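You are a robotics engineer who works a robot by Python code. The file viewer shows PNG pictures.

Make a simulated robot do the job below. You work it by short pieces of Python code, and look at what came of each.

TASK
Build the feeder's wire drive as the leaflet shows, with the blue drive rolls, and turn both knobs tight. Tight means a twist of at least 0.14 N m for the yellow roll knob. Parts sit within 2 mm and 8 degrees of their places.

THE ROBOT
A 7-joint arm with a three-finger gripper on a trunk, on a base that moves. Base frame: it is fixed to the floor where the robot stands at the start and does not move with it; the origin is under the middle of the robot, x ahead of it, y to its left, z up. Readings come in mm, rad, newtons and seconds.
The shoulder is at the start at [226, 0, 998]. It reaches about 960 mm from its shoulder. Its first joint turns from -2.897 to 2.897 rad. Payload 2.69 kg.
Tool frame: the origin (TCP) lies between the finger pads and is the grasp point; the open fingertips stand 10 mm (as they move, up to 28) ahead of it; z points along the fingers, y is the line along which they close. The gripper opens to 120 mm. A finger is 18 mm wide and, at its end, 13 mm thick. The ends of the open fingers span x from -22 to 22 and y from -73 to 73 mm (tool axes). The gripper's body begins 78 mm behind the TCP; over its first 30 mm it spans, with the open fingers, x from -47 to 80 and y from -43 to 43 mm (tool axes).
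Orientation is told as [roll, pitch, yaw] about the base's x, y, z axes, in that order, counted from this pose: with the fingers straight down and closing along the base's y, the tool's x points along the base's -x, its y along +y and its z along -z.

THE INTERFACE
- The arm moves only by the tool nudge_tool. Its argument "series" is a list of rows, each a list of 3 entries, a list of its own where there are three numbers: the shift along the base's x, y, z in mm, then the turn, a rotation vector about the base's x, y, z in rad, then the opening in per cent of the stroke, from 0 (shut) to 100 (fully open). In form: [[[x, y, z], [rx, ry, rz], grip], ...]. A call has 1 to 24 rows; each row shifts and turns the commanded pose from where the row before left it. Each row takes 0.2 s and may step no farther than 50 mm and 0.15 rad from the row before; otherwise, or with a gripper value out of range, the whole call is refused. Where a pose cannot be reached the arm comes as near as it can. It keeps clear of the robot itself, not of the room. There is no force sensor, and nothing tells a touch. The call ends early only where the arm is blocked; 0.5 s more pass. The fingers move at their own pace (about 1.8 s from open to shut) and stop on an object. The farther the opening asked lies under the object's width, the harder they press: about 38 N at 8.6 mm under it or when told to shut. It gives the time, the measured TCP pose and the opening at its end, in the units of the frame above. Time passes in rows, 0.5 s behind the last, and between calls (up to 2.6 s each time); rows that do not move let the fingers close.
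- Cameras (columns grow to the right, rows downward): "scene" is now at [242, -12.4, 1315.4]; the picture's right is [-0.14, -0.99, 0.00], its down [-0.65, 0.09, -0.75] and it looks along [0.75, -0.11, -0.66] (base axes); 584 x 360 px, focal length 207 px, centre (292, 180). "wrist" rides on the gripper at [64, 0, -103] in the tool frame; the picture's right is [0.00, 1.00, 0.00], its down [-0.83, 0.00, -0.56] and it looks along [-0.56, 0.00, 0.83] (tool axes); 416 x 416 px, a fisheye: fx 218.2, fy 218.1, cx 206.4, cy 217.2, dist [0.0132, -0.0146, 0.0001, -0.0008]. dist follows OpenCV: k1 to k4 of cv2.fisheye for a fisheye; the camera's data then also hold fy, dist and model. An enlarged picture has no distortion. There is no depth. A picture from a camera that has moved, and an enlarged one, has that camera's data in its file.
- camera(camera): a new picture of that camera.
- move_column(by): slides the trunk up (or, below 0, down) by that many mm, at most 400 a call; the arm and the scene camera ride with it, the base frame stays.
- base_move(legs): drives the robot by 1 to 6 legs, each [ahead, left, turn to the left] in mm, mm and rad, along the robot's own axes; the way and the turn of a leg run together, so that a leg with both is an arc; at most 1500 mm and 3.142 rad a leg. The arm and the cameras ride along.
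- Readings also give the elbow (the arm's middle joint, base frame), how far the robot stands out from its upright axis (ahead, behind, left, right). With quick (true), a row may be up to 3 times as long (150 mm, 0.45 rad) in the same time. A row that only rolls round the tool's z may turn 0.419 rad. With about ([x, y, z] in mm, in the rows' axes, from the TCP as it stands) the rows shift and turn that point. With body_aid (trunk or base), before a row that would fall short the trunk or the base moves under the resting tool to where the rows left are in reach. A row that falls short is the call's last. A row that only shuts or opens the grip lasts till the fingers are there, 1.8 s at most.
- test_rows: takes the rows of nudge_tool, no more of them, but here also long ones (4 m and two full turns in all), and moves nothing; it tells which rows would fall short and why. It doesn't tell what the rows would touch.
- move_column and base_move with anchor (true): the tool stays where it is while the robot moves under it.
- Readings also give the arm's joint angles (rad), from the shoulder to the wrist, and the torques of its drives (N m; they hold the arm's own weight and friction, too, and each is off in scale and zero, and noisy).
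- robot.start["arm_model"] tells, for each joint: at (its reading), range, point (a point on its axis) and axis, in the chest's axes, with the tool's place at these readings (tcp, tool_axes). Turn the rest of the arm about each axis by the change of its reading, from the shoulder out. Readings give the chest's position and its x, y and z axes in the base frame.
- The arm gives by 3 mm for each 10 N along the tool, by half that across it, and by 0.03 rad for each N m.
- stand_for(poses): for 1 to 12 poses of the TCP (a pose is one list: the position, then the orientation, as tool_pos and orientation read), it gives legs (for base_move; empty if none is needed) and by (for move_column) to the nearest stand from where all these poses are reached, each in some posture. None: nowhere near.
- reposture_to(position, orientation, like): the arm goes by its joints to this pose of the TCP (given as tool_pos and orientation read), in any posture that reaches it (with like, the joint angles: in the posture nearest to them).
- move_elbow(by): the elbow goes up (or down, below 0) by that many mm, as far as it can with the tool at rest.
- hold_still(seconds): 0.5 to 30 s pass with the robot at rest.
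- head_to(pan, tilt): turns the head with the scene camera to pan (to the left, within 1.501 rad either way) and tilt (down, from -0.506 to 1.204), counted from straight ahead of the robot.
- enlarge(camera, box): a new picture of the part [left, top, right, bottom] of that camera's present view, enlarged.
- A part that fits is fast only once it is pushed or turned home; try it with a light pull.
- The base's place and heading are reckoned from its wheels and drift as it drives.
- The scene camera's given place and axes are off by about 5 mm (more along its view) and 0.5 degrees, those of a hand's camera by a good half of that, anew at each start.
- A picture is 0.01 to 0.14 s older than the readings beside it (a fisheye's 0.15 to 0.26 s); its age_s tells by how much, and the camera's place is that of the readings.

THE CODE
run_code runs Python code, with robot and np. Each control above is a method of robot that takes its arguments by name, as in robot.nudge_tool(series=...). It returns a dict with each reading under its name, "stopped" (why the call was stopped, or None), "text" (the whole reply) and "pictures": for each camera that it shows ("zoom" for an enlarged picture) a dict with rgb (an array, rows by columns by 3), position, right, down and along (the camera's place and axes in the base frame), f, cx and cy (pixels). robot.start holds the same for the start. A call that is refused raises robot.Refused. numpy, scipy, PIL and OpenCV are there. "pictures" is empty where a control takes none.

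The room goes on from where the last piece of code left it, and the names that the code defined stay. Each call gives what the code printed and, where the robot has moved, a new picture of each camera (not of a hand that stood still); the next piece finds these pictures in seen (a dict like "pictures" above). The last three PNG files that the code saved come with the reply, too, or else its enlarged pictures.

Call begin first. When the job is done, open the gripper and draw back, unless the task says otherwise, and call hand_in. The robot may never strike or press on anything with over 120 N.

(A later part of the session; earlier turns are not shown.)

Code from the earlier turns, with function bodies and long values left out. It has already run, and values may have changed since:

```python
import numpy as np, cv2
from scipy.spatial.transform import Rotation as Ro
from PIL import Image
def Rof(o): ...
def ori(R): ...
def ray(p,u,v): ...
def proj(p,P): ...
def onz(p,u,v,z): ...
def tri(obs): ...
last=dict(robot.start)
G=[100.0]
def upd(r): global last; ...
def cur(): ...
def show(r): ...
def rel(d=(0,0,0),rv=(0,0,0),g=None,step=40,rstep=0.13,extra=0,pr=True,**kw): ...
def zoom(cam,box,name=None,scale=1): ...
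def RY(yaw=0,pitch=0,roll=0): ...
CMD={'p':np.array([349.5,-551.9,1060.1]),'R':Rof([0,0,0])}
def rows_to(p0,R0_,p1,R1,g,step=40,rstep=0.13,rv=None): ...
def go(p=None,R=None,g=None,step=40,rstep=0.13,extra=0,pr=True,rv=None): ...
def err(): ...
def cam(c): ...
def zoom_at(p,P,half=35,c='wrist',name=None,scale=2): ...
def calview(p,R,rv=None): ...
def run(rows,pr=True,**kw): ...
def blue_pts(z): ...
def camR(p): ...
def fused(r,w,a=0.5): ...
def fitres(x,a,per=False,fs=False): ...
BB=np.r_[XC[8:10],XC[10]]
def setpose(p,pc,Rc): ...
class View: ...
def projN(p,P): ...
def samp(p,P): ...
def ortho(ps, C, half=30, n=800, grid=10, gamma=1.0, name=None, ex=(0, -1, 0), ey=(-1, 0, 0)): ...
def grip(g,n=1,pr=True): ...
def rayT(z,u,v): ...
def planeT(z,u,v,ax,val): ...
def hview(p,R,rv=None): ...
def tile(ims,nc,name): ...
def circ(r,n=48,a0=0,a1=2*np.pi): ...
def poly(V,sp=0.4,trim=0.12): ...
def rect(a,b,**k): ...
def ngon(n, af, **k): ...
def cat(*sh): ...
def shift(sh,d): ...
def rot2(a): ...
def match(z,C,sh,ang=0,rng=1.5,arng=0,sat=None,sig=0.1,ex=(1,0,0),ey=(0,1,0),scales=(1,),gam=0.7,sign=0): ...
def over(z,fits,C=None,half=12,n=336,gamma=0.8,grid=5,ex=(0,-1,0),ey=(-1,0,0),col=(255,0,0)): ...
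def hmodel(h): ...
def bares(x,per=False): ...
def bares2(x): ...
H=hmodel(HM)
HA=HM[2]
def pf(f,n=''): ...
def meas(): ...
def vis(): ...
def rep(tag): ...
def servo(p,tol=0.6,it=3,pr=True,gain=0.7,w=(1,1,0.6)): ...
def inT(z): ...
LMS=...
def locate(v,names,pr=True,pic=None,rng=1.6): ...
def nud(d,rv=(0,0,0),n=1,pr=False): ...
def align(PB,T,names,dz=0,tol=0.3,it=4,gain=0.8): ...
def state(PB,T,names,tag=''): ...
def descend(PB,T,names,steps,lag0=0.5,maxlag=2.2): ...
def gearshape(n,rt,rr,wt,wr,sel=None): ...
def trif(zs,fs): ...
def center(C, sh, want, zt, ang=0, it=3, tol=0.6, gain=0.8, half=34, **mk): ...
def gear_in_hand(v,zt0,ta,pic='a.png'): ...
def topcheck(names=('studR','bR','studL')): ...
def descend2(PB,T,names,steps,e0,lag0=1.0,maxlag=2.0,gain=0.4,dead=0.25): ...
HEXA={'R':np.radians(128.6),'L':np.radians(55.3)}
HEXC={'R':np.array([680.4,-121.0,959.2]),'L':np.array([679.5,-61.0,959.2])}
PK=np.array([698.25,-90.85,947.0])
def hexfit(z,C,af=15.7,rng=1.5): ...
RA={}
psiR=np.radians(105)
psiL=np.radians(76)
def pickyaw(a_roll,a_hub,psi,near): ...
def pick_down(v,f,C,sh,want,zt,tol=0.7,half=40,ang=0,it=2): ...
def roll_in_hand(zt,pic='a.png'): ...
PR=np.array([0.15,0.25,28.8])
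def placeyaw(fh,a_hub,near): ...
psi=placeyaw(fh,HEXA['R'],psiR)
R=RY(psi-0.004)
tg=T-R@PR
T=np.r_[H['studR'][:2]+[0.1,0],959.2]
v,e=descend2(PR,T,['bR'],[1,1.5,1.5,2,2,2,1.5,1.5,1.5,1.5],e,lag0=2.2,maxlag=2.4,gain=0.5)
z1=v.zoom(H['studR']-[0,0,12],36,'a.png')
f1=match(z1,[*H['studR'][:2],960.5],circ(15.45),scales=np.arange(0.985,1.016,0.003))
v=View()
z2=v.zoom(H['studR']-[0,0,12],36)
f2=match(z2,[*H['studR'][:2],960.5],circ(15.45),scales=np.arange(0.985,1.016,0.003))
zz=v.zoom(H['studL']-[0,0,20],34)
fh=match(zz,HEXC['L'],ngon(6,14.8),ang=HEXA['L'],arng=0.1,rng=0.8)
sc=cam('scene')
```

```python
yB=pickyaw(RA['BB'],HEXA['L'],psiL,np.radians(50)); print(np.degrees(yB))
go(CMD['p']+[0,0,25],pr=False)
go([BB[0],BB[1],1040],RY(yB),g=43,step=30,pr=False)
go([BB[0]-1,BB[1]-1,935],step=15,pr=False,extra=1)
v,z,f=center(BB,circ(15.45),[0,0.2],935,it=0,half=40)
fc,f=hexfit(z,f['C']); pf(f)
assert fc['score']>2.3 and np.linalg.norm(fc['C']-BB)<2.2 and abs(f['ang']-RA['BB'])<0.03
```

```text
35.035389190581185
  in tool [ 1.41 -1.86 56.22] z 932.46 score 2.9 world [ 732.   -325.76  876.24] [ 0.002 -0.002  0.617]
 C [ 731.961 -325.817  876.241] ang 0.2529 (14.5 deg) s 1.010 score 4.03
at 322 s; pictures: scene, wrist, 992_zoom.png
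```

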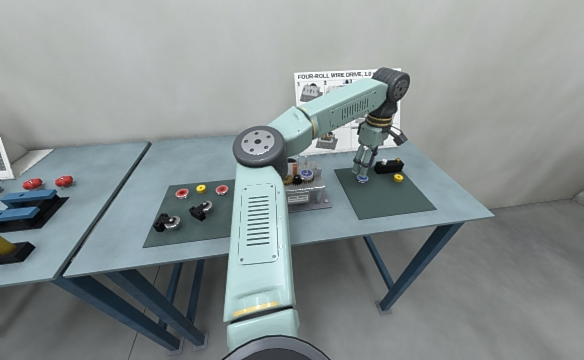

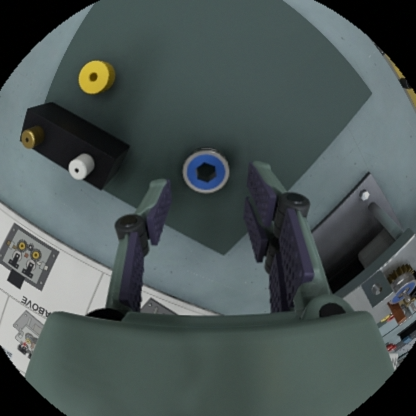

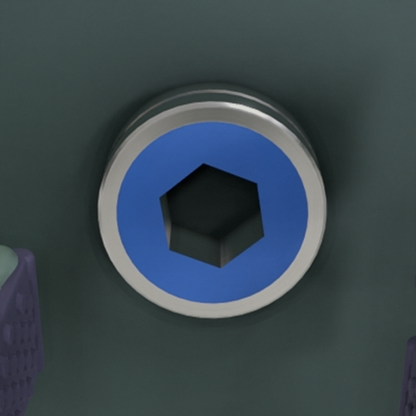

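```python
v,z,f=pick_down(v,fc,BB,circ(15.45),[0,0.2],894.2)
grip(35); grip(22)
v0=View(); print(v0.pt,ori(v0.Rt))
go(CMD['p']+[0,0,25],step=6,pr=False)
fc,fh,C=roll_in_hand(v0.pt[2]-876.3,pic=None)
assert 35<last['width']<38
PR=np.array([(fc['C'][0]+C[0])/3,fc['C'][1],fc['C'][2]+12]); T=np.r_[H['studL'][:2],959.4]
psi=placeyaw(fh,HEXA['L'],psiL); print(np.degrees(psi)); R=RY(psi-0.002)
go([CMD['p'][0],CMD['p'][1],1040],step=25,pr=False)
tg=T-R@PR
go([tg[0]-0.8,tg[1]-2,1040],R,step=30,pr=False)
go(tg+[-0.8,-2,22],step=7,pr=False,extra=1)
v,e=state(PR,T,['studR','bR'])
v,e=descend2(PR,T,['studR','bR'],[6,5,4,2.5],e,gain=0.6)
z=v.zoom(v.T([0,0,20]),42,'a.png')
```

```text
in tool [-1.12 -0.22 20.61] z 896.85 score 2.5 world [ 732.38 -325.16  876.24] [ 0.001 -0.002  0.617]
  in tool [-0.23  0.46 18.4 ] z 894.64 score 2.5 world [ 732.12 -325.    876.24] [ 0.002 -0.002  0.617]
width 42.2 pos [731.6, -325.2, 894.4] [0.002, -0.002, 0.617]
width 36.4 pos [731.6, -325.2, 894.5] [0.002, -0.002, 0.617]
[ 732.206 -325.538  894.692] [ 0.002 -0.002  0.617]
blue C [-0.1    0.2   18.392] ang 0.0000 (0.0 deg) s 1.012 score 4.10
by scale [ 0.71   0.181 16.894]
hex C [-0.12   0.22  18.392] ang 0.3643 (20.9 deg) s 1.020 score 2.50
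76.17283021122785
 err [-0.72  0.57 20.81] cmd-act [-0.06 -2.54  1.19] [-0.    -0.001  1.328] w 36.4 tq [-0.9, 15.37, -10.01, -3.03, -0.12, 0.0, -0.06]
err [ 0.96  0.6  14.15] lag [-1.3 -3.   1.9] tq [15.7, -9.66, -2.89, -0.1, 0.0, -0.08]
err [-1.55 -0.21  7.74] lag [ 0.6 -2.5  3.3] tq [15.43, -9.88, -3.2, -0.15, -0.01, -0.09]
err [ 0.5  -0.58  3.6 ] lag [-0.5 -2.   3.4] tq [15.59, -9.81, -3.0, -0.16, -0.03, -0.07]
err [ 0.68 -0.58 -0.44] lag [-1.  -1.6  4.9] tq [15.02, -10.06, -3.25, -0.13, -0.02, -0.06]
at 340 s; pictures: scene, wrist, a.png
```

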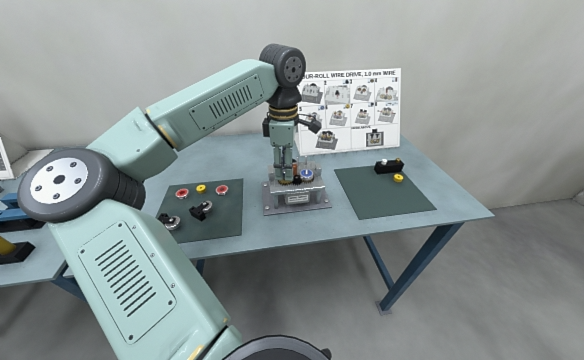

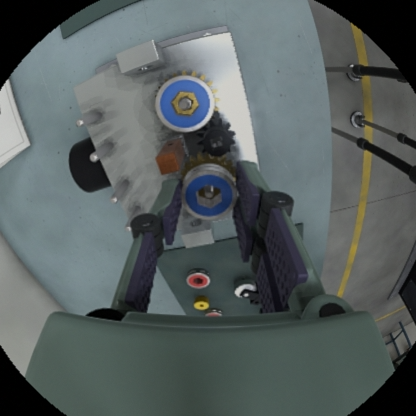

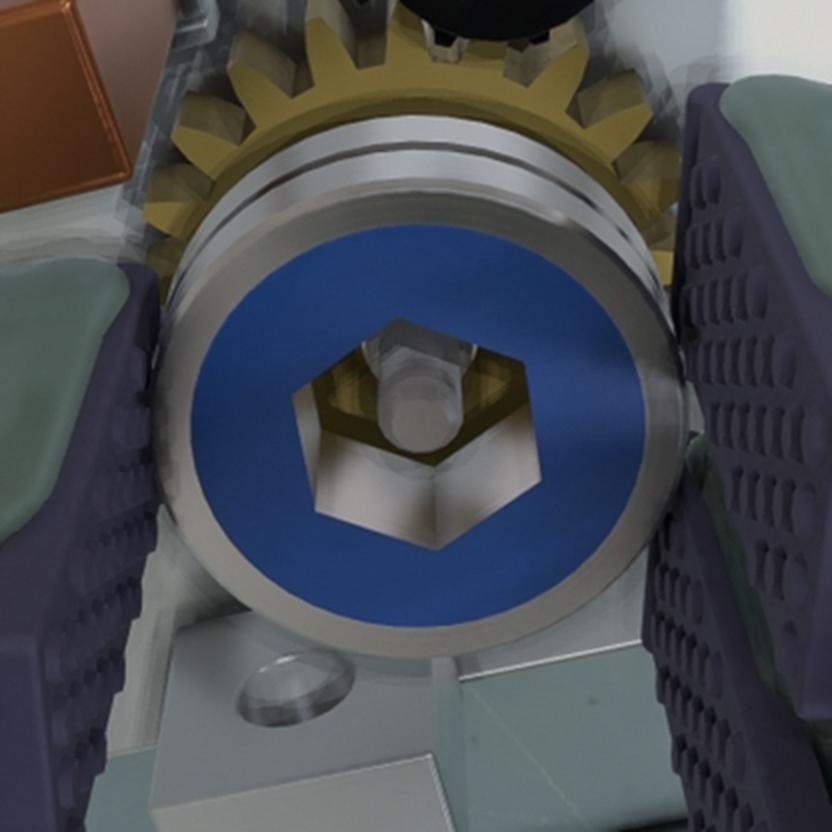

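```python
LMS['rollR']=(np.array([680.54,-121.03,961.05]),circ(15.45),0,0.07)
v=View(); print('reading',v.T(PR)-T,CMD['p']-v.pt)
locate(v,['studR','rollR'],pic='a.png'); e=v.T(PR)-T; print(e,CMD['p']-v.pt)
f=match(v.zs[-1],LMS['rollR'][0],circ(15.45),scales=np.arange(0.985,1.016,0.002)); pf(f)
```

```text
reading [-0.411  0.024  3.191] [ 0.114 -2.243  1.309]
  loc d [0.69 0.04 0.03] [-0.1 -0.3  0.2] {'studR': (0.06, 1.9), 'rollR': (0.09, 2.8)}
[0.286 0.064 3.224] [-0.573 -2.286  1.275]
 C [ 680.6  -121.03  961.05] ang 0.0000 (0.0 deg) s 1.011 score 4.16
at 340 s; pictures: scene, wrist, a.png
```

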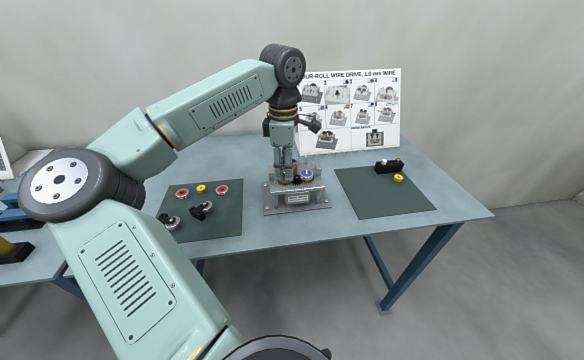

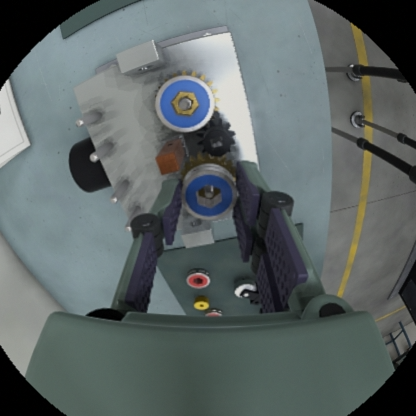

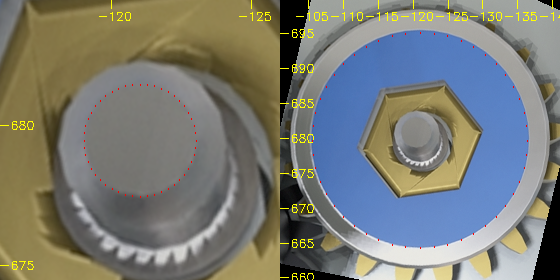

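```python
LMS['rollR']=(np.array([680.54,-121.03,961.05]),circ(15.6),0,0.07)
PR[0]=0; e=v.T(PR)-T
v,e=descend2(PR,T,['studR','rollR'],[2,1.5,1.5,1.5,2,2,2,1.5,1.5,1.5,1.5],e,lag0=1.3,maxlag=2.4,gain=0.4)
z=v.zoom(v.T([0,0,20]),42,'a.png')
```

```text
err [ 0.45 -0.7  -0.22] lag [-0.8 -1.4  2.7] tq [15.58, -10.2, -2.9, -0.11, 0.01, -0.08]
err [ 0.89  0.74 -0.29] lag [-1.4 -2.6  1.3] tq [15.11, -9.99, -2.99, -0.13, -0.04, -0.07]
err [-0.39  0.68 -1.9 ] lag [-0.5 -2.8  1.4] tq [15.48, -9.53, -2.81, -0.12, 0.05, -0.1]
err [ 0.46  0.55 -2.65] lag [-1.2 -3.   0.6] tq [15.33, -10.01, -2.89, -0.12, -0.01, -0.08]
err [-0.39  0.67 -5.63] lag [-0.5 -3.3  1.6] tq [15.65, -10.05, -2.91, -0.16, -0.02, -0.1]
err [ 0.73 -0.03 -7.36] lag [-1.5 -2.9  1.4] tq [15.63, -9.99, -3.04, -0.1, -0.03, -0.07]
err [ 0.11  0.2  -8.85] lag [-1.2 -3.1  0.8] tq [15.55, -9.9, -2.97, -0.1, 0.01, -0.05]
err [  0.17   0.38 -10.13] lag [-1.3 -3.3  0.6] tq [15.39, -9.87, -2.88, -0.09, -0.02, -0.05]
err [ -0.43   0.23 -11.29] lag [-0.7 -3.3  0.3] tq [14.82, -9.29, -2.49, -0.18, -0.09, -0.04]
err [ -0.45   0.22 -11.3 ] lag [-0.5 -3.4 -1.2] tq [13.76, -7.99, -2.25, -0.3, 0.01, -0.1]
  blocked
at 350 s; pictures: scene, wrist, a.png
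```

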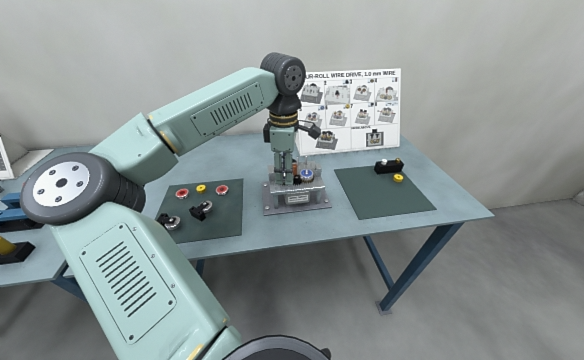

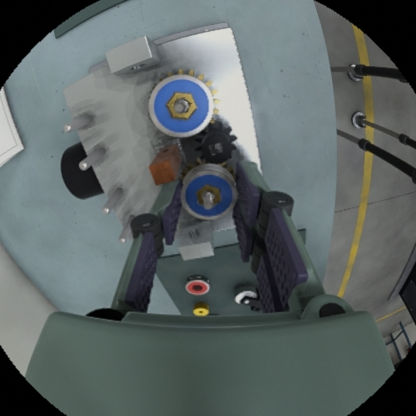

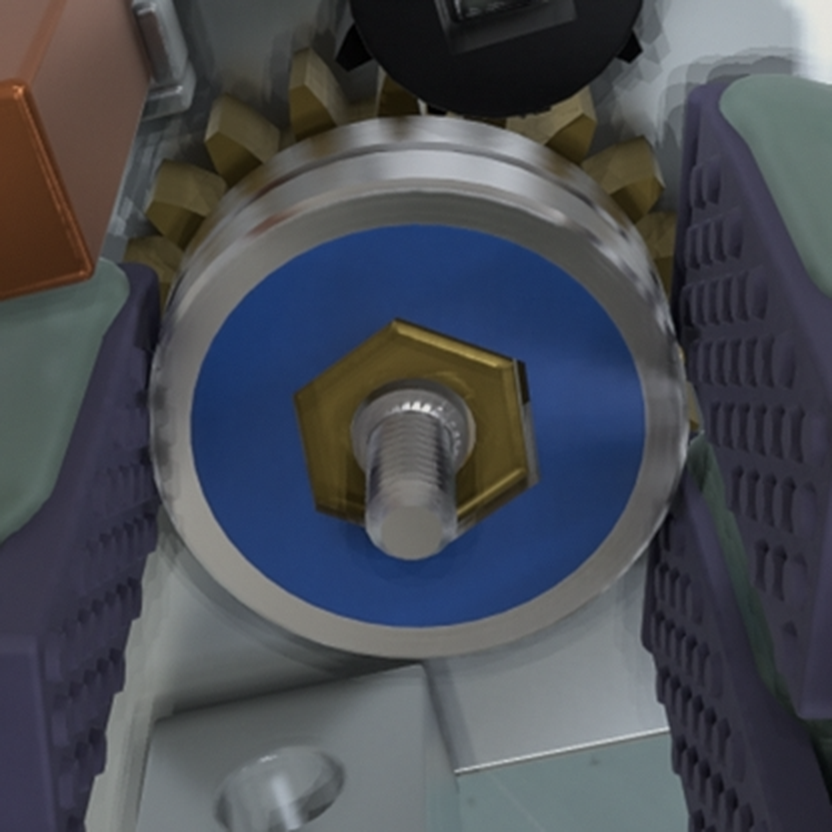

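```python
nud([0,0,2.2]); grip(36)
go(CMD['p']+[0,0,40],step=8,pr=False)
zz={}
for y in (-100,-20):
    go([680,y,1018],RY(np.pi/2),step=15,g=70,pr=False,extra=2)
    v=View(); locate(v,['studR','studL']+(['bR'] if y<-50 else []))
    for n in 'RL':
        z=v.zoom(H['stud'+n]-[0,0,12],34); f=match(z,[*H['stud'+n][:2],961],circ(15.6)); zz.setdefault(n,[]).append((z,f))
for n in 'RL': print(n,trif(*zip(*zz[n])))
z=v.zoom([698,-91,975],25); f=match(z,[*PK[:2],978.3],rect(11.0,11.0),ang=HA,arng=0.05); pf(f,'guide')
go(CMD['p']+[0,0,25],pr=False)
KR=np.array([714.5,-442.5,882])
go([KR[0],KR[1]+68,1040],step=30,pr=False)
go([KR[0],KR[1]+68,965],step=15,pr=False,extra=1)
Va=View(); za=Va.zoom(KR,26)
go([KR[0],KR[1],965],step=15,pr=False,extra=1)
Vb=View(); zb=Vb.zoom(KR,26)
tile([ortho(z,KR,20,n=560,grid=5) for z in (za,zb)],2,'a.png')
```

```text
width 43.1 pos [679.4, -61.4, 978.1] [0.001, 0.001, 1.329]
  loc d [-0.14  0.14 -0.97] [-0.2  0.2 -6.5] {'studR': (0.06, 3.0), 'studL': (0.03, 3.2), 'bR': (0.2, 3.4)}
  loc d [ 0.15 -0.38 -0.08] [-0.1 -0.1  0.6] {'studR': (0.03, 4.6), 'studL': (0.02, 2.8)}
R (array([ 680.586, -120.943,  960.674]), [0.03, 0.03])
L (array([678.911, -61.086, 960.348]), [0.01, 0.01])
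guide C [697.79 -90.27 978.3 ] ang 0.0304 (1.7 deg) s 1.000 score 2.98
at 364 s; pictures: scene, wrist, a.png
```

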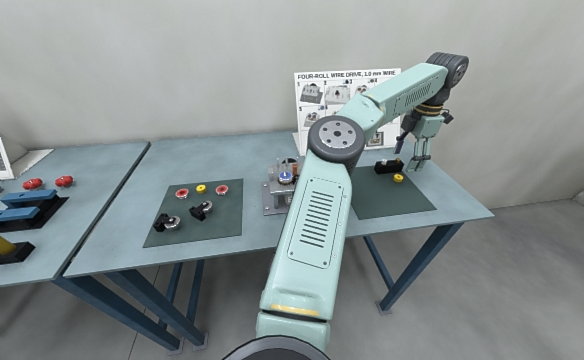

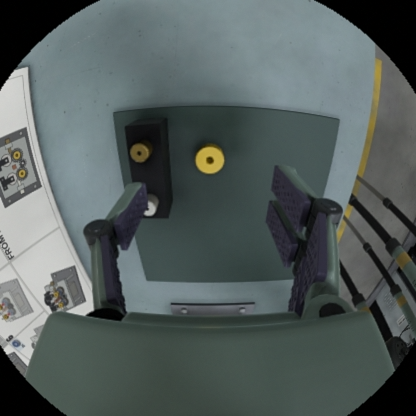

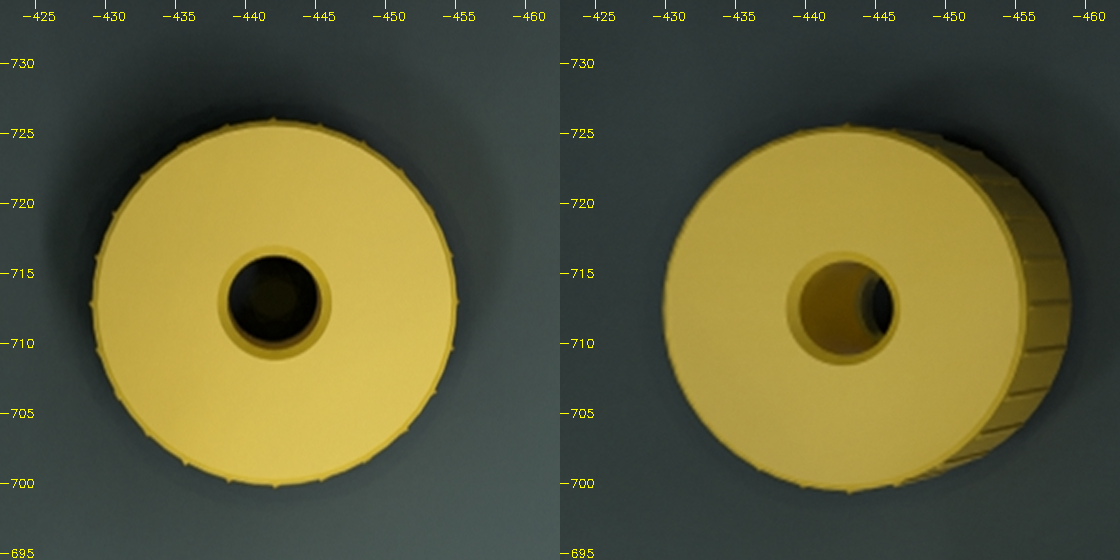

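```python
fs=[match(z,[712.7,-442.3,881],circ(4.05),scales=(0.97,1,1.03)) for z in (za,zb)]; [pf(f) for f in fs]; c,e_=trif((za,zb),fs); print(c,e_)
fs=[match(z,c,circ(13),rng=0.5,scales=np.arange(0.96,1.03,0.005)) for z in (za,zb)]; [pf(f) for f in fs]; print(trif((za,zb),fs))
for zb_ in (864.4,866,868):
    f=match(zb,[c[0],c[1],zb_],circ(13,24,-2.4,-0.74),rng=1.5); pf(f)
print(Vb.pc)
sc=cam('scene'); zs=zoom_at(sc,[740,-435,880],20,'scene',name='b.png')
zh=Vb.zoom([770,-430,905],50,'a.png')
```

```text
C [ 712.8  -442.14  881.  ] ang 0.0000 (0.0 deg) s 1.000 score 3.04
 C [ 712.3  -442.08  881.  ] ang 0.0000 (0.0 deg) s 0.970 score 2.96
[ 712.553 -442.134  881.134] [0.25, 0.25]
 C [ 712.853 -442.114  881.134] ang 0.0000 (0.0 deg) s 1.010 score 4.62
 C [ 712.473 -442.534  881.134] ang 0.0000 (0.0 deg) s 1.005 score 3.80
(array([ 712.636, -442.119,  879.909]), [0.19, 0.19])
 C [ 712.353 -441.514  864.4  ] ang 0.0000 (0.0 deg) s 1.000 score 3.28
 C [ 712.393 -441.914  866.   ] ang 0.0000 (0.0 deg) s 1.000 score 3.33
 C [ 712.453 -442.414  868.   ] ang 0.0000 (0.0 deg) s 1.000 score 3.38
[ 715.913 -508.077 1072.226]
at 364 s; pictures: b.png, a.png
```

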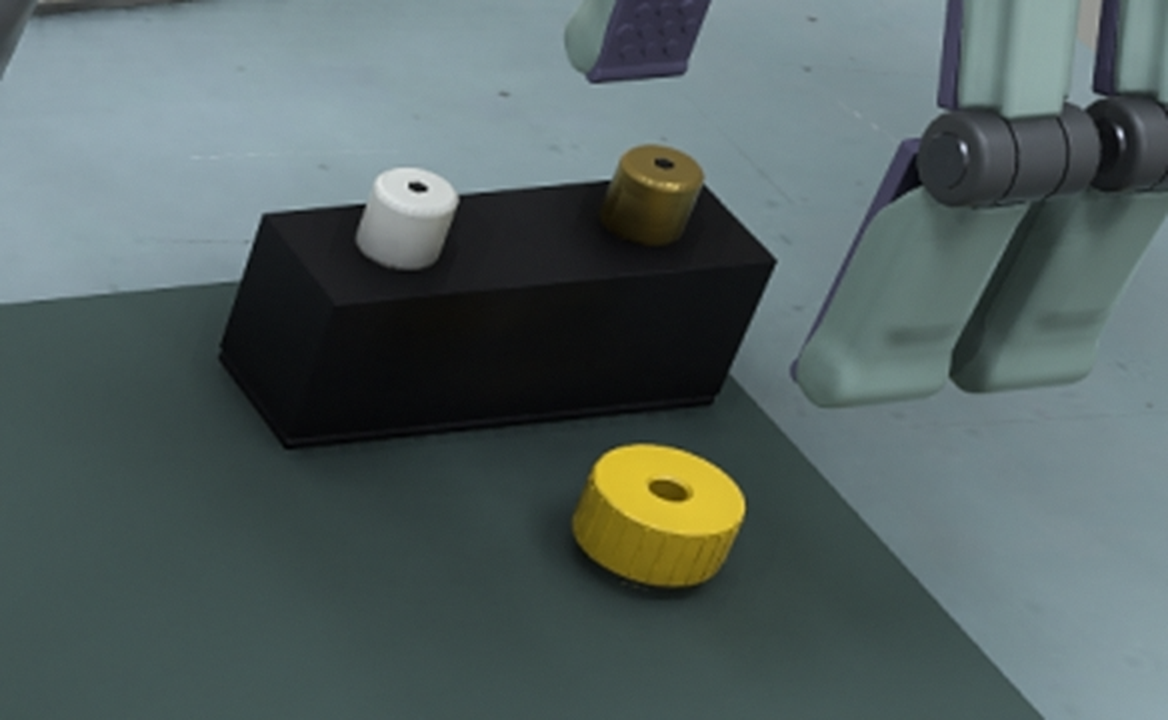

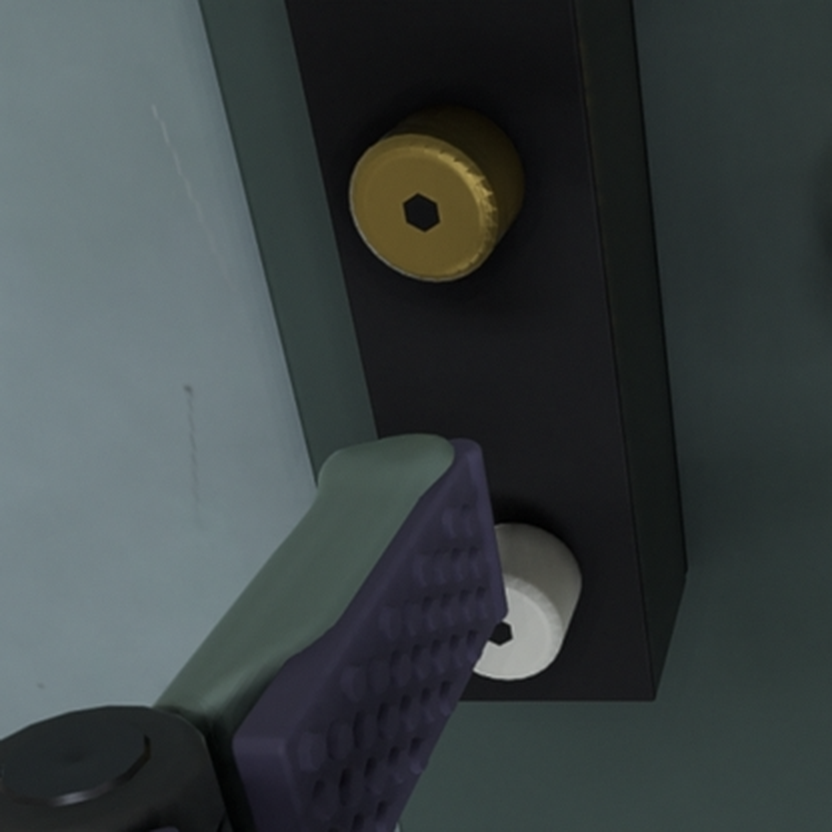

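```python
def boxpts(c,a,b,ang=0,n=40):
    P,_=rect(a,b,sp=0.5,trim=0); return P@rot2(ang).T+np.array(c[:2])
def clear(C,psi,w,obst,th=13.5):
    Rt=RY(psi)[:2,:2]; Q=(obst-np.array(C[:2]))@Rt; out=[]
    for hx,y0,y1 in ((22,w/2,w/2+th),(9,-w/2-th,-w/2)):
        dx=np.abs(Q[:,0])-hx; dy=np.maximum(y0-Q[:,1],Q[:,1]-y1)
        out.append(np.where((dx<0)&(dy<0),np.maximum(dx,dy),np.hypot(np.maximum(dx,0),np.maximum(dy,0))).min())
    return min(out)
OG=boxpts(PK,13,13,HA); OB={'R':boxpts(H['bR'],24,14,HA),'L':boxpts(H['bL'],24,14,HA)}
for n,rg in (('R',range(10,150,10)),('L',range(30,170,10))):
    print(n,[(p,round(min(clear(H['stud'+n],np.radians(p),w,OG) for w in (25,32)),1),round(clear(H['stud'+n],np.radians(p),32,OB[n]),1)) for p in rg])
KR=np.array([712.65,-442.15,881.0]); R=RY(np.pi/2)
go([KR[0]-1,KR[1]-1,965],R,g=31,pr=False); grip(31)
go([KR[0]-1,KR[1]-1,925],step=10,pr=False,extra=1)
v,z,f=center(KR,circ(4.05),[0,0.3],925,it=0)
```

```text
R [(10, np.float64(-6.2), np.float64(2.1)), (20, np.float64(-2.9), np.float64(1.9)), (30, np.float64(-0.1), np.float64(0.9)), (40, np.float64(2.9), np.float64(2.5)), (50, np.float64(7.1), np.float64(5.0)), (60, np.float64(11.5), np.float64(8.2)), (70, np.float64(15.9), np.float64(12.2)), (80, np.float64(16.9), np.float64(16.7)), (90, np.float64(14.6), np.float64(21.7)), (100, np.float64(10.1), np.float64(19.9)), (110, np.float64(5.2), np.float64(15.1)), (120, np.float64(1.1), np.float64(10.4)), (130, np.float64(-1.4), np.float64(6.2)), (140, np.float64(-3.2), np.float64(3.1))]
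L [(30, np.float64(-3.1), np.float64(-1.1)), (40, np.float64(-3.3), np.float64(2.7)), (50, np.float64(-1.6), np.float64(5.8)), (60, np.float64(0.8), np.float64(9.9)), (70, np.float64(4.8), np.float64(14.5)), (80, np.float64(9.6), np.float64(19.3)), (90, np.float64(14.3), np.float64(22.2)), (100, np.float64(16.8), np.float64(17.3)), (110, np.float64(16.5), np.float64(12.7)), (120, np.float64(12.1), np.float64(8.7)), (130, np.float64(7.7), np.float64(5.3)), (140, np.float64(3.4), np.float64(2.8)), (150, np.float64(0.3), np.float64(1.1)), (160, np.float64(-2.5), np.float64(1.8))]
width 37.6 pos [710.8, -440.0, 964.0] [0.0, -0.001, 1.577]
  in tool [ 1.17 -1.25 42.73] z 923.73 score 2.8 world [ 712.81 -442.45  881.  ] [ 0.001 -0.001  1.577]
at 367 s; pictures: scene, wrist, 1134_zoom.png
```

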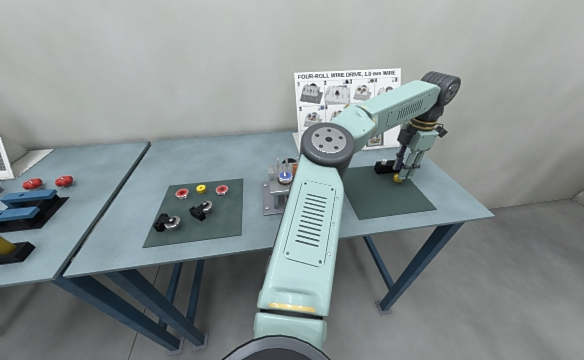

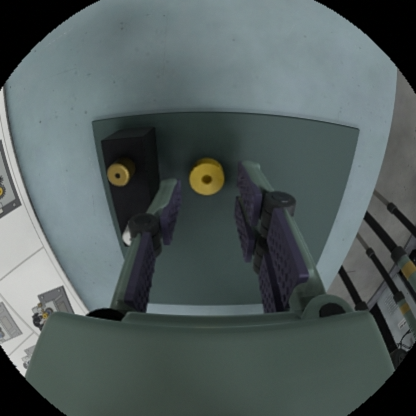

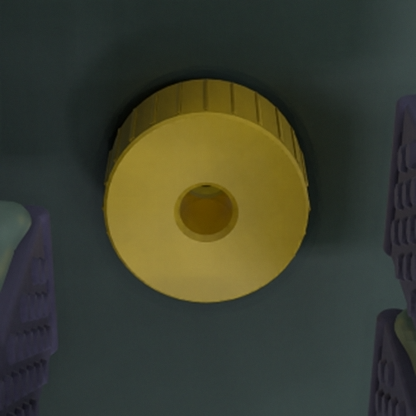

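```python
v,z,f=pick_down(v,f,KR,circ(4.05),[0,0.3],898.3,half=34)
grip(25); grip(13)
v0=View(); print(v0.pt,ori(v0.Rt))
go(CMD['p']+[0,0,25],step=6,pr=False)
def knob_in_hand(zt,pic='a.png'):
    v=View(); z=inT(v.zoom(v.T([0,0,zt]),34))
    fc=match(z,[0,0.3,zt],circ(4.05),rng=2); pf(fc,'bore')
    fo=match(z,[0,0.3,zt],circ(13),rng=2,scales=np.arange(0.97,1.03,0.005)); pf(fo,'rim')
    if pic: Image.fromarray(over(z,[fc,fo],half=20,n=600,ex=(0,1,0),ey=(-1,0,0))).save(pic)
    return fc
fc=knob_in_hand(v0.pt[2]-881)
assert 24<last['width']<27
PKN=np.array([0.5*fc['C'][0],fc['C'][1],v0.pt[2]-864.4]); T=H['studR'].copy(); R=RY(np.radians(113))
go([CMD['p'][0],CMD['p'][1],1040],step=25,pr=False)
tg=T-R@PKN
go([tg[0]-0.8,tg[1]-1.5,1040],R,step=30,pr=False)
go(tg+[-0.8,-1.5,12],step=7,pr=False,extra=1)
v,e=state(PKN,T,['bR'])
v,e=descend2(PKN,T,['bR'],[4,3,2],e,gain=0.6)
```

```text
in tool [ 0.06  1.16 18.98] z 899.98 score 2.7 world [ 711.93 -441.17  881.  ] [ 0.001 -0.001  1.577]
  in tool [ 0.49  0.16 17.34] z 898.34 score 3.0 world [ 712.35 -441.97  881.  ] [ 0.001 -0.001  1.575]
width 29.6 pos [711.8, -441.2, 898.2] [0.001, -0.001, 1.575]
width 25.1 pos [711.8, -441.2, 898.2] [0.001, -0.001, 1.575]
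[ 712.522 -441.499  898.343] [ 0.001 -0.001  1.575]
bore C [ 0.6    0.34  17.343] ang 0.0000 (0.0 deg) s 1.000 score 2.48
rim C [ 0.8    0.32  17.343] ang 0.0000 (0.0 deg) s 1.005 score 2.76
 err [-0.83  2.15 12.37] cmd-act [ 0.02 -3.61 -0.37] [-0.    -0.001  1.973] w 25.1 tq [-0.57, 14.8, -9.44, -3.86, -0.1, -0.06, -0.08]
err [-0.1   0.03  7.85] lag [-0.2 -2.8  0.2] tq [15.08, -9.42, -3.85, -0.12, -0.01, -0.07]
err [-0.12  0.12  4.72] lag [-0.2 -2.9  0.3] tq [15.06, -9.48, -3.93, -0.12, -0.03, -0.09]
err [-0.05  0.02  3.16] lag [-0.2 -2.8 -0.2] tq [14.89, -9.29, -3.77, -0.15, -0.04, -0.04]
at 382 s; pictures: scene, wrist, a.png
```

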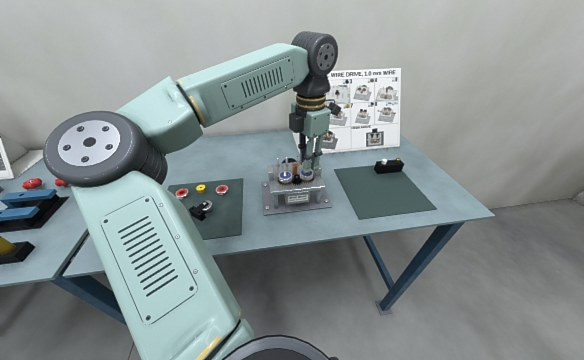

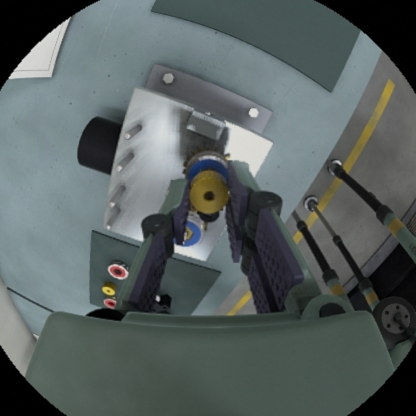

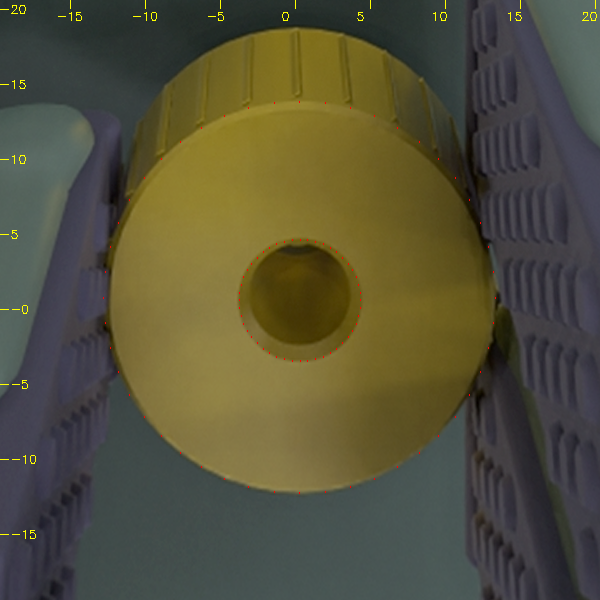

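```python
v,e=descend2(PKN,T,['bR'],[2,1.5,1.5,1.5,1.5,1.5,1.5,1.5,1.5,1.5,1.5],e,lag0=0.2,maxlag=1.7,gain=0.4)
sc=cam('scene'); zs=zoom_at(sc,H['studR']+[0,5,-5],18,'scene',name='b.png')
z=v.zoom(v.T([0,0,22]),36,'a.png')
```

```text
err [-0.13  0.14  0.59] lag [-0.2 -2.9  0.4] tq [14.78, -9.5, -3.81, -0.07, -0.08, -0.06]
err [-0.13  0.22 -2.12] lag [-0.2 -3.   1.6] tq [14.67, -9.44, -3.92, -0.14, -0.04, -0.06]
err [-0.17  0.26 -3.35] lag [-0.1 -3.1  1.4] tq [15.03, -9.47, -3.76, -0.09, -0.16, -0.11]
err [-0.22  0.11 -4.5 ] lag [ 0.  -3.1  1. ] tq [14.77, -9.47, -3.78, -0.09, -0.01, -0.1]
err [-0.44  0.36 -5.97] lag [ 0.3 -3.3  1. ] tq [15.18, -9.46, -3.76, -0.07, -0.23, -0.07]
err [-0.66  0.65 -7.19] lag [ 0.5 -3.6  0.7] tq [14.65, -10.88, -4.08, 0.02, -1.35, -0.06]
err [-0.66  0.64 -7.2 ] lag [ 0.8 -3.9 -0.8] tq [14.33, -9.31, -3.81, -0.01, -1.16, -0.07]
err [-0.67  0.64 -7.19] lag [ 1.1 -4.2 -2.3] tq [13.12, -7.99, -3.01, -0.07, -1.17, -0.06]
  blocked
at 390 s; pictures: scene, wrist, b.png, a.png
```

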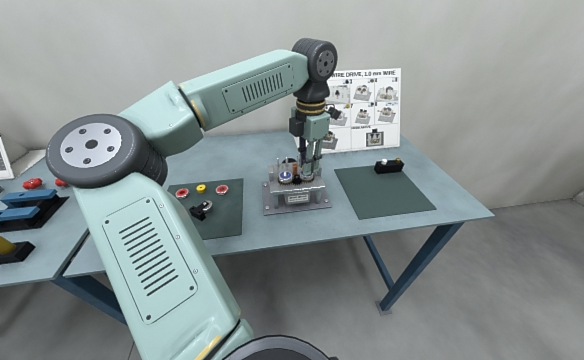

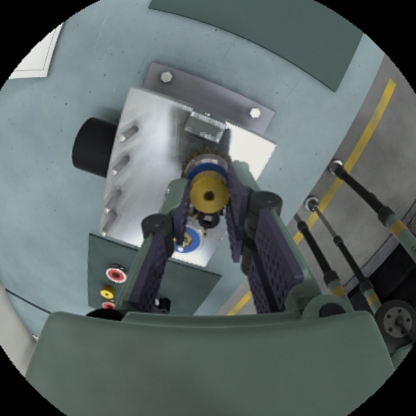

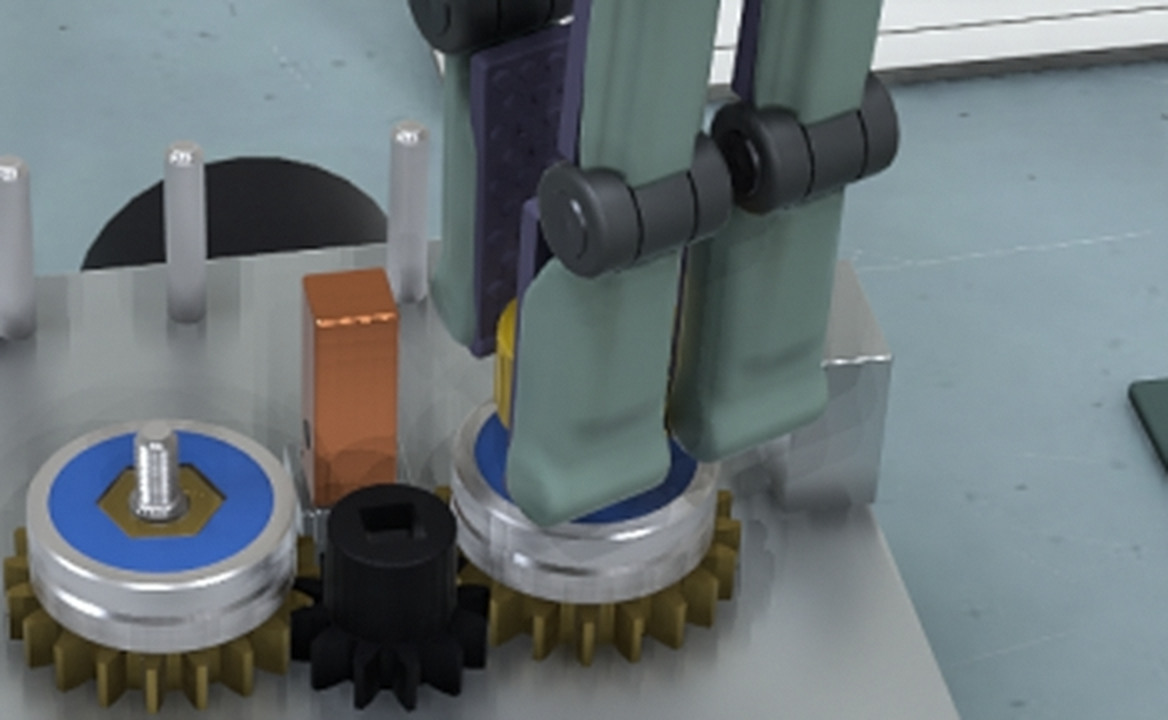

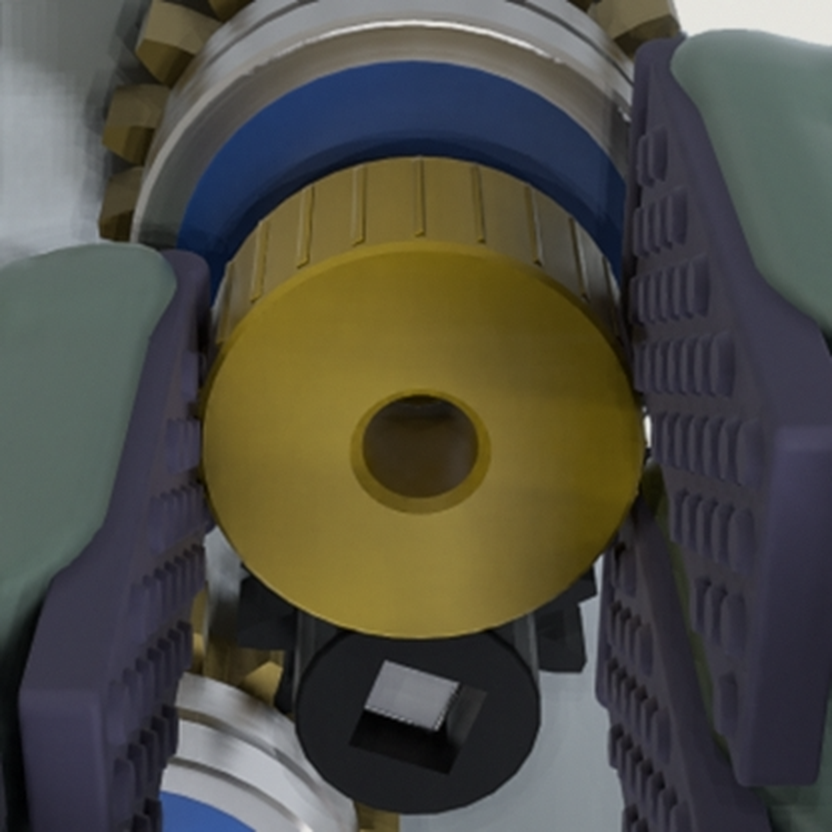

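```python
nud([-1.2,1.2,1.2]); v,e=state(PKN,T,['bR'])
KC=np.array([1.0,0.15,0])
def turn(da,kc,dz=0,n=None):
    n=n or int(np.ceil(abs(da)/0.14)); rows=[];Rk=CMD['R'].copy()
    for i in range(n):
        Rn=Ro.from_rotvec([0,0,da/n]).as_matrix()@Rk
        d=Rk@kc-Rn@kc+[0,0,dz/n]; rows.append([list(map(float,d)),[0,0,float(da/n)],G[0]]); Rk=Rn
    return run(rows,pr=False)
for i in range(3):
    turn(-np.radians(23.7),KC); v,e=state(PKN,T,['bR'])
z=v.zoom(v.T([0,0,22]),36,'a.png')
```

```text
err [-0.67  0.68 -7.49] cmd-act [-0.02 -3.1  -0.81] [ 0.    -0.001  1.972] w 25.1 tq [-0.08, 13.62, -8.21, -2.8, -0.3, -0.24, -0.08]
 err [-0.25  0.67 -7.1 ] cmd-act [-0.14 -2.95 -1.2 ] [-0.001 -0.001  1.558] w 25.1 tq [-0.08, 13.74, -8.27, -2.41, -0.32, -0.31, -0.04]
 err [-0.16  0.52 -6.78] cmd-act [ 0.06 -2.84 -1.52] [-0.     0.     1.147] w 25.1 tq [-0.23, 14.07, -8.15, -1.97, -0.22, -0.25, -0.08]
 err [ 0.55  0.44 -7.51] cmd-act [-0.33 -2.88 -0.79] [-0.002 -0.001  0.734] w 25.1 tq [-0.21, 13.96, -8.36, -2.16, -0.15, -0.24, -0.05]
at 395 s; pictures: scene, wrist, a.png
```

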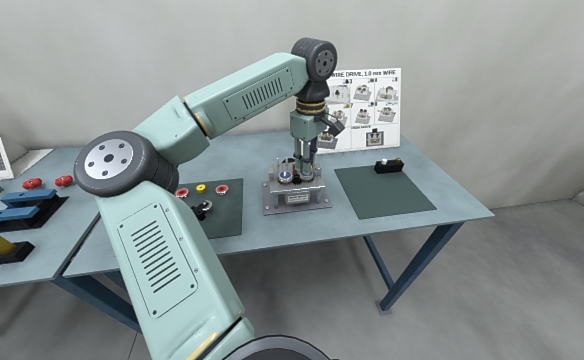

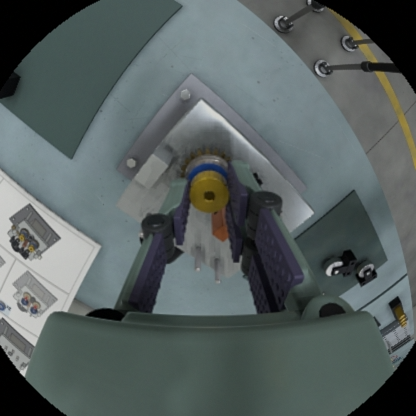

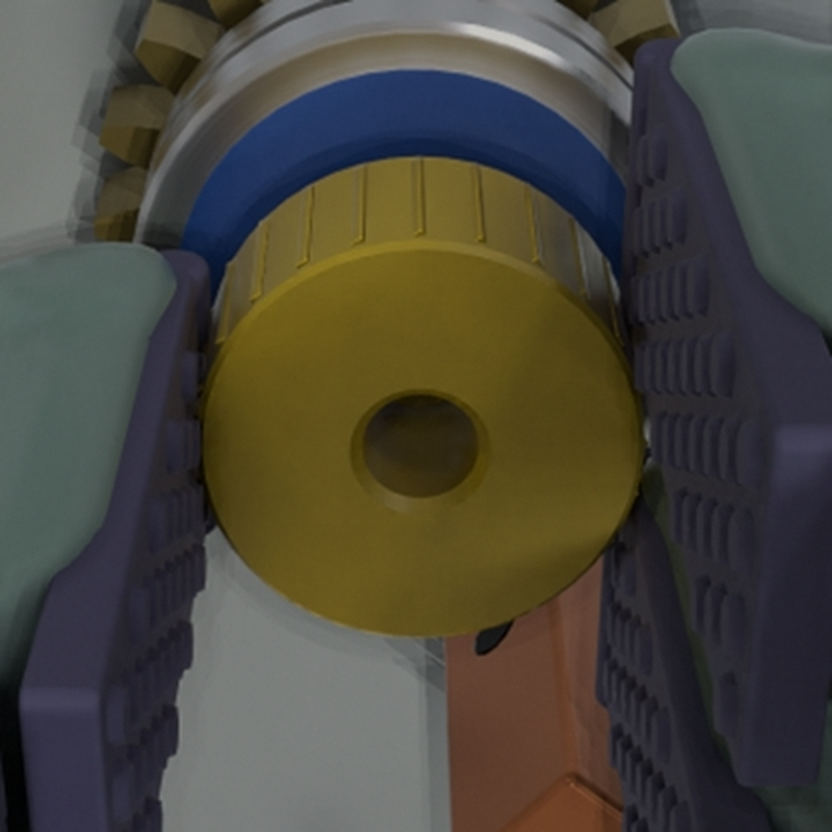

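```python
AX={'R':(CMD['p']+CMD['R']@KC)[:2]}
ROLL={'R':np.array([680.55,-121.0,960.6]),'L':np.array([679.0,-61.05,960.5])}
RNG={'R':(np.radians(113),np.radians(42)),'L':(np.radians(139),np.radians(68))}
K0=np.array([0,0.35,0])
def knobh(n,pic=None):
    v=View(); z=v.zoom(v.T([2,0,24]),38); a=np.arctan2(v.Rt[1,0],v.Rt[0,0])
    fr=match(z,ROLL[n],circ(15.6,30,a-0.85,a+0.85),rng=1.8)
    ax=fr['C'][:2]+(H['stud'+n]-ROLL[n])[:2]
    fk=match(z,[*ax,979.5],cat(circ(4.05),circ(13,24,a+2.2,a+4.1)),rng=2.5)
    d=fk['C']-v.pc; u=np.array([np.cos(a),np.sin(a)]); t=((ax-v.pc[:2])@u)/(d[:2]@u)
    if pic: Image.fromarray(z['rgb']).resize((700,700),Image.LANCZOS).save(pic)
    return v.pc[2]+t*d[2],v,z
def tq7(k=4):
    return np.mean([upd(robot.hold_still(seconds=0.5))['joint torques'][6] for _ in range(k)])
def regrip(n,zc,g=13):
    grip(26.5,pr=False)
    R=RY(RNG[n][0]); p=np.r_[AX[n],zc]-R@K0
    go(p,R,rstep=0.14,pr=False,extra=1)
    grip(g,pr=False)
def stroke(n,parts=3,press=1.2,lim=0.1):
    nud([0,0,-press]); out=[]
    for i in range(parts):
        r=turn((RNG[n][1]-RNG[n][0])/parts,K0,dz=-0.3/parts); out.append(r['joint torques'][6])
        if out[-1]>lim: break
    return out,r
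h,v,z=knobh('R'); print('h',h)
nud([0,0,1.5])
for k in range(5):
    regrip('R',997.3); o,r=stroke('R'); h,v,z=knobh('R','a.png')
    print(k,o,'w',r['width'],'tq',r['joint torques'][1:6],'h %.2f'%h,'tcpz %.1f'%v.pt[2])
    if o[-1]>0.1: break
```

```text
h 982.2184264448416
0 [-0.1, -0.05, -0.04] w 25.3 tq [14.29, -9.25, -1.31, -0.84, 0.14] h 982.10 tcpz 995.9
1 [-0.09, -0.06, -0.03] w 25.7 tq [14.44, -8.83, -1.72, -0.77, 0.42] h 981.45 tcpz 996.0
2 [-0.05, -0.09, -0.02] w 25.3 tq [14.61, -8.74, -2.18, -0.16, 0.03] h 981.31 tcpz 997.3
3 [-0.05, -0.05, -0.09] w 25.5 tq [15.08, -9.77, -3.08, -0.17, -0.01] h 981.07 tcpz 997.3
4 [-0.01, -0.09, -0.02] w 25.2 tq [14.36, -9.19, -1.5, -0.54, 0.12] h 980.95 tcpz 997.8
at 434 s; pictures: scene, wrist, a.png
```

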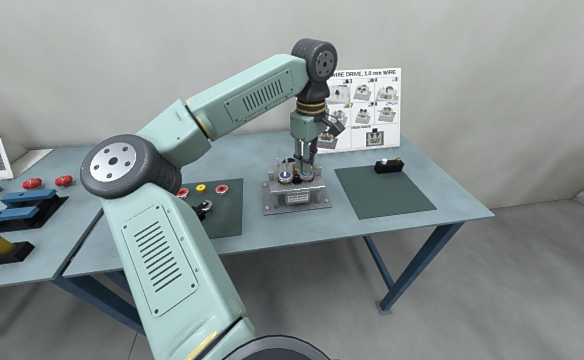

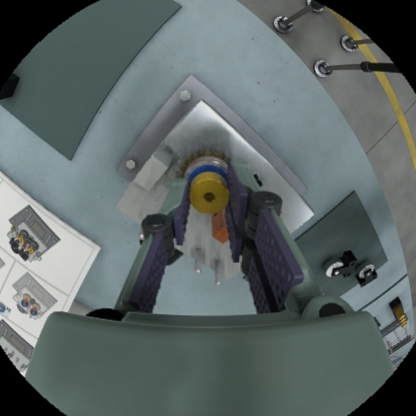

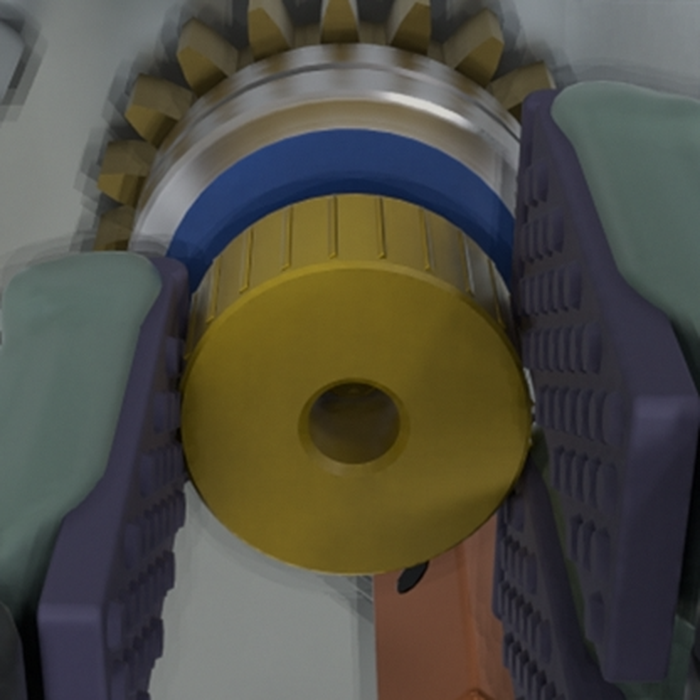

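```python
for k in range(10):
    regrip('R',997.0,g=17.5); o,r=stroke('R',parts=4 if h>978.6 else 9,press=0.6,lim=0.05); h,v,z=knobh('R','a.png')
    print(k,o,'w',r['width'],'tq',r['joint torques'][1:6],'h %.2f'%h,'tcpz %.1f'%v.pt[2])
    if o[-1]>0.05: break
```

```text
0 [-0.01, -0.01, -0.01, -0.01] w 25.5 tq [14.24, -8.84, -1.35, -0.65, 0.54] h 980.69 tcpz 998.2
1 [-0.1, -0.07, -0.04, -0.06] w 25.1 tq [15.82, -8.89, -3.55, 0.31, 0.77] h 980.62 tcpz 998.6
2 [-0.05, -0.05, -0.03, 0.0] w 25.4 tq [15.97, -9.72, -2.53, -0.04, 0.01] h 980.18 tcpz 997.9
3 [-0.07, -0.03, -0.05, -0.05] w 25.1 tq [14.62, -8.42, -3.01, 0.04, 0.75] h 980.14 tcpz 1000.0
4 [-0.05, -0.01, -0.05, -0.06] w 25.1 tq [15.14, -9.44, -2.74, 0.13, 0.56] h 979.92 tcpz 999.5
5 [-0.01, -0.05, -0.04, 0.0] w 25.1 tq [15.22, -9.58, -2.59, -0.02, 0.04] h 979.76 tcpz 999.9
6 [-0.03, -0.04, -0.06, -0.07] w 25.4 tq [14.69, -8.01, -2.46, 0.21, 0.66] h 979.58 tcpz 1000.3
7 [-0.07, -0.03, -0.06, -0.04] w 25.3 tq [14.34, -8.74, -1.6, -0.72, 0.36] h 979.31 tcpz 1000.5
8 [-0.05, -0.06, -0.03, -0.06] w 25.4 tq [14.06, -8.36, -2.25, -0.37, 0.14] h 979.12 tcpz 1001.2
9 [-0.04, -0.07, -0.06, -0.03] w 25.1 tq [15.08, -10.12, -1.7, -0.75, 0.3] h 978.91 tcpz 1000.4
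at 515 s; pictures: scene, wrist, a.png
```

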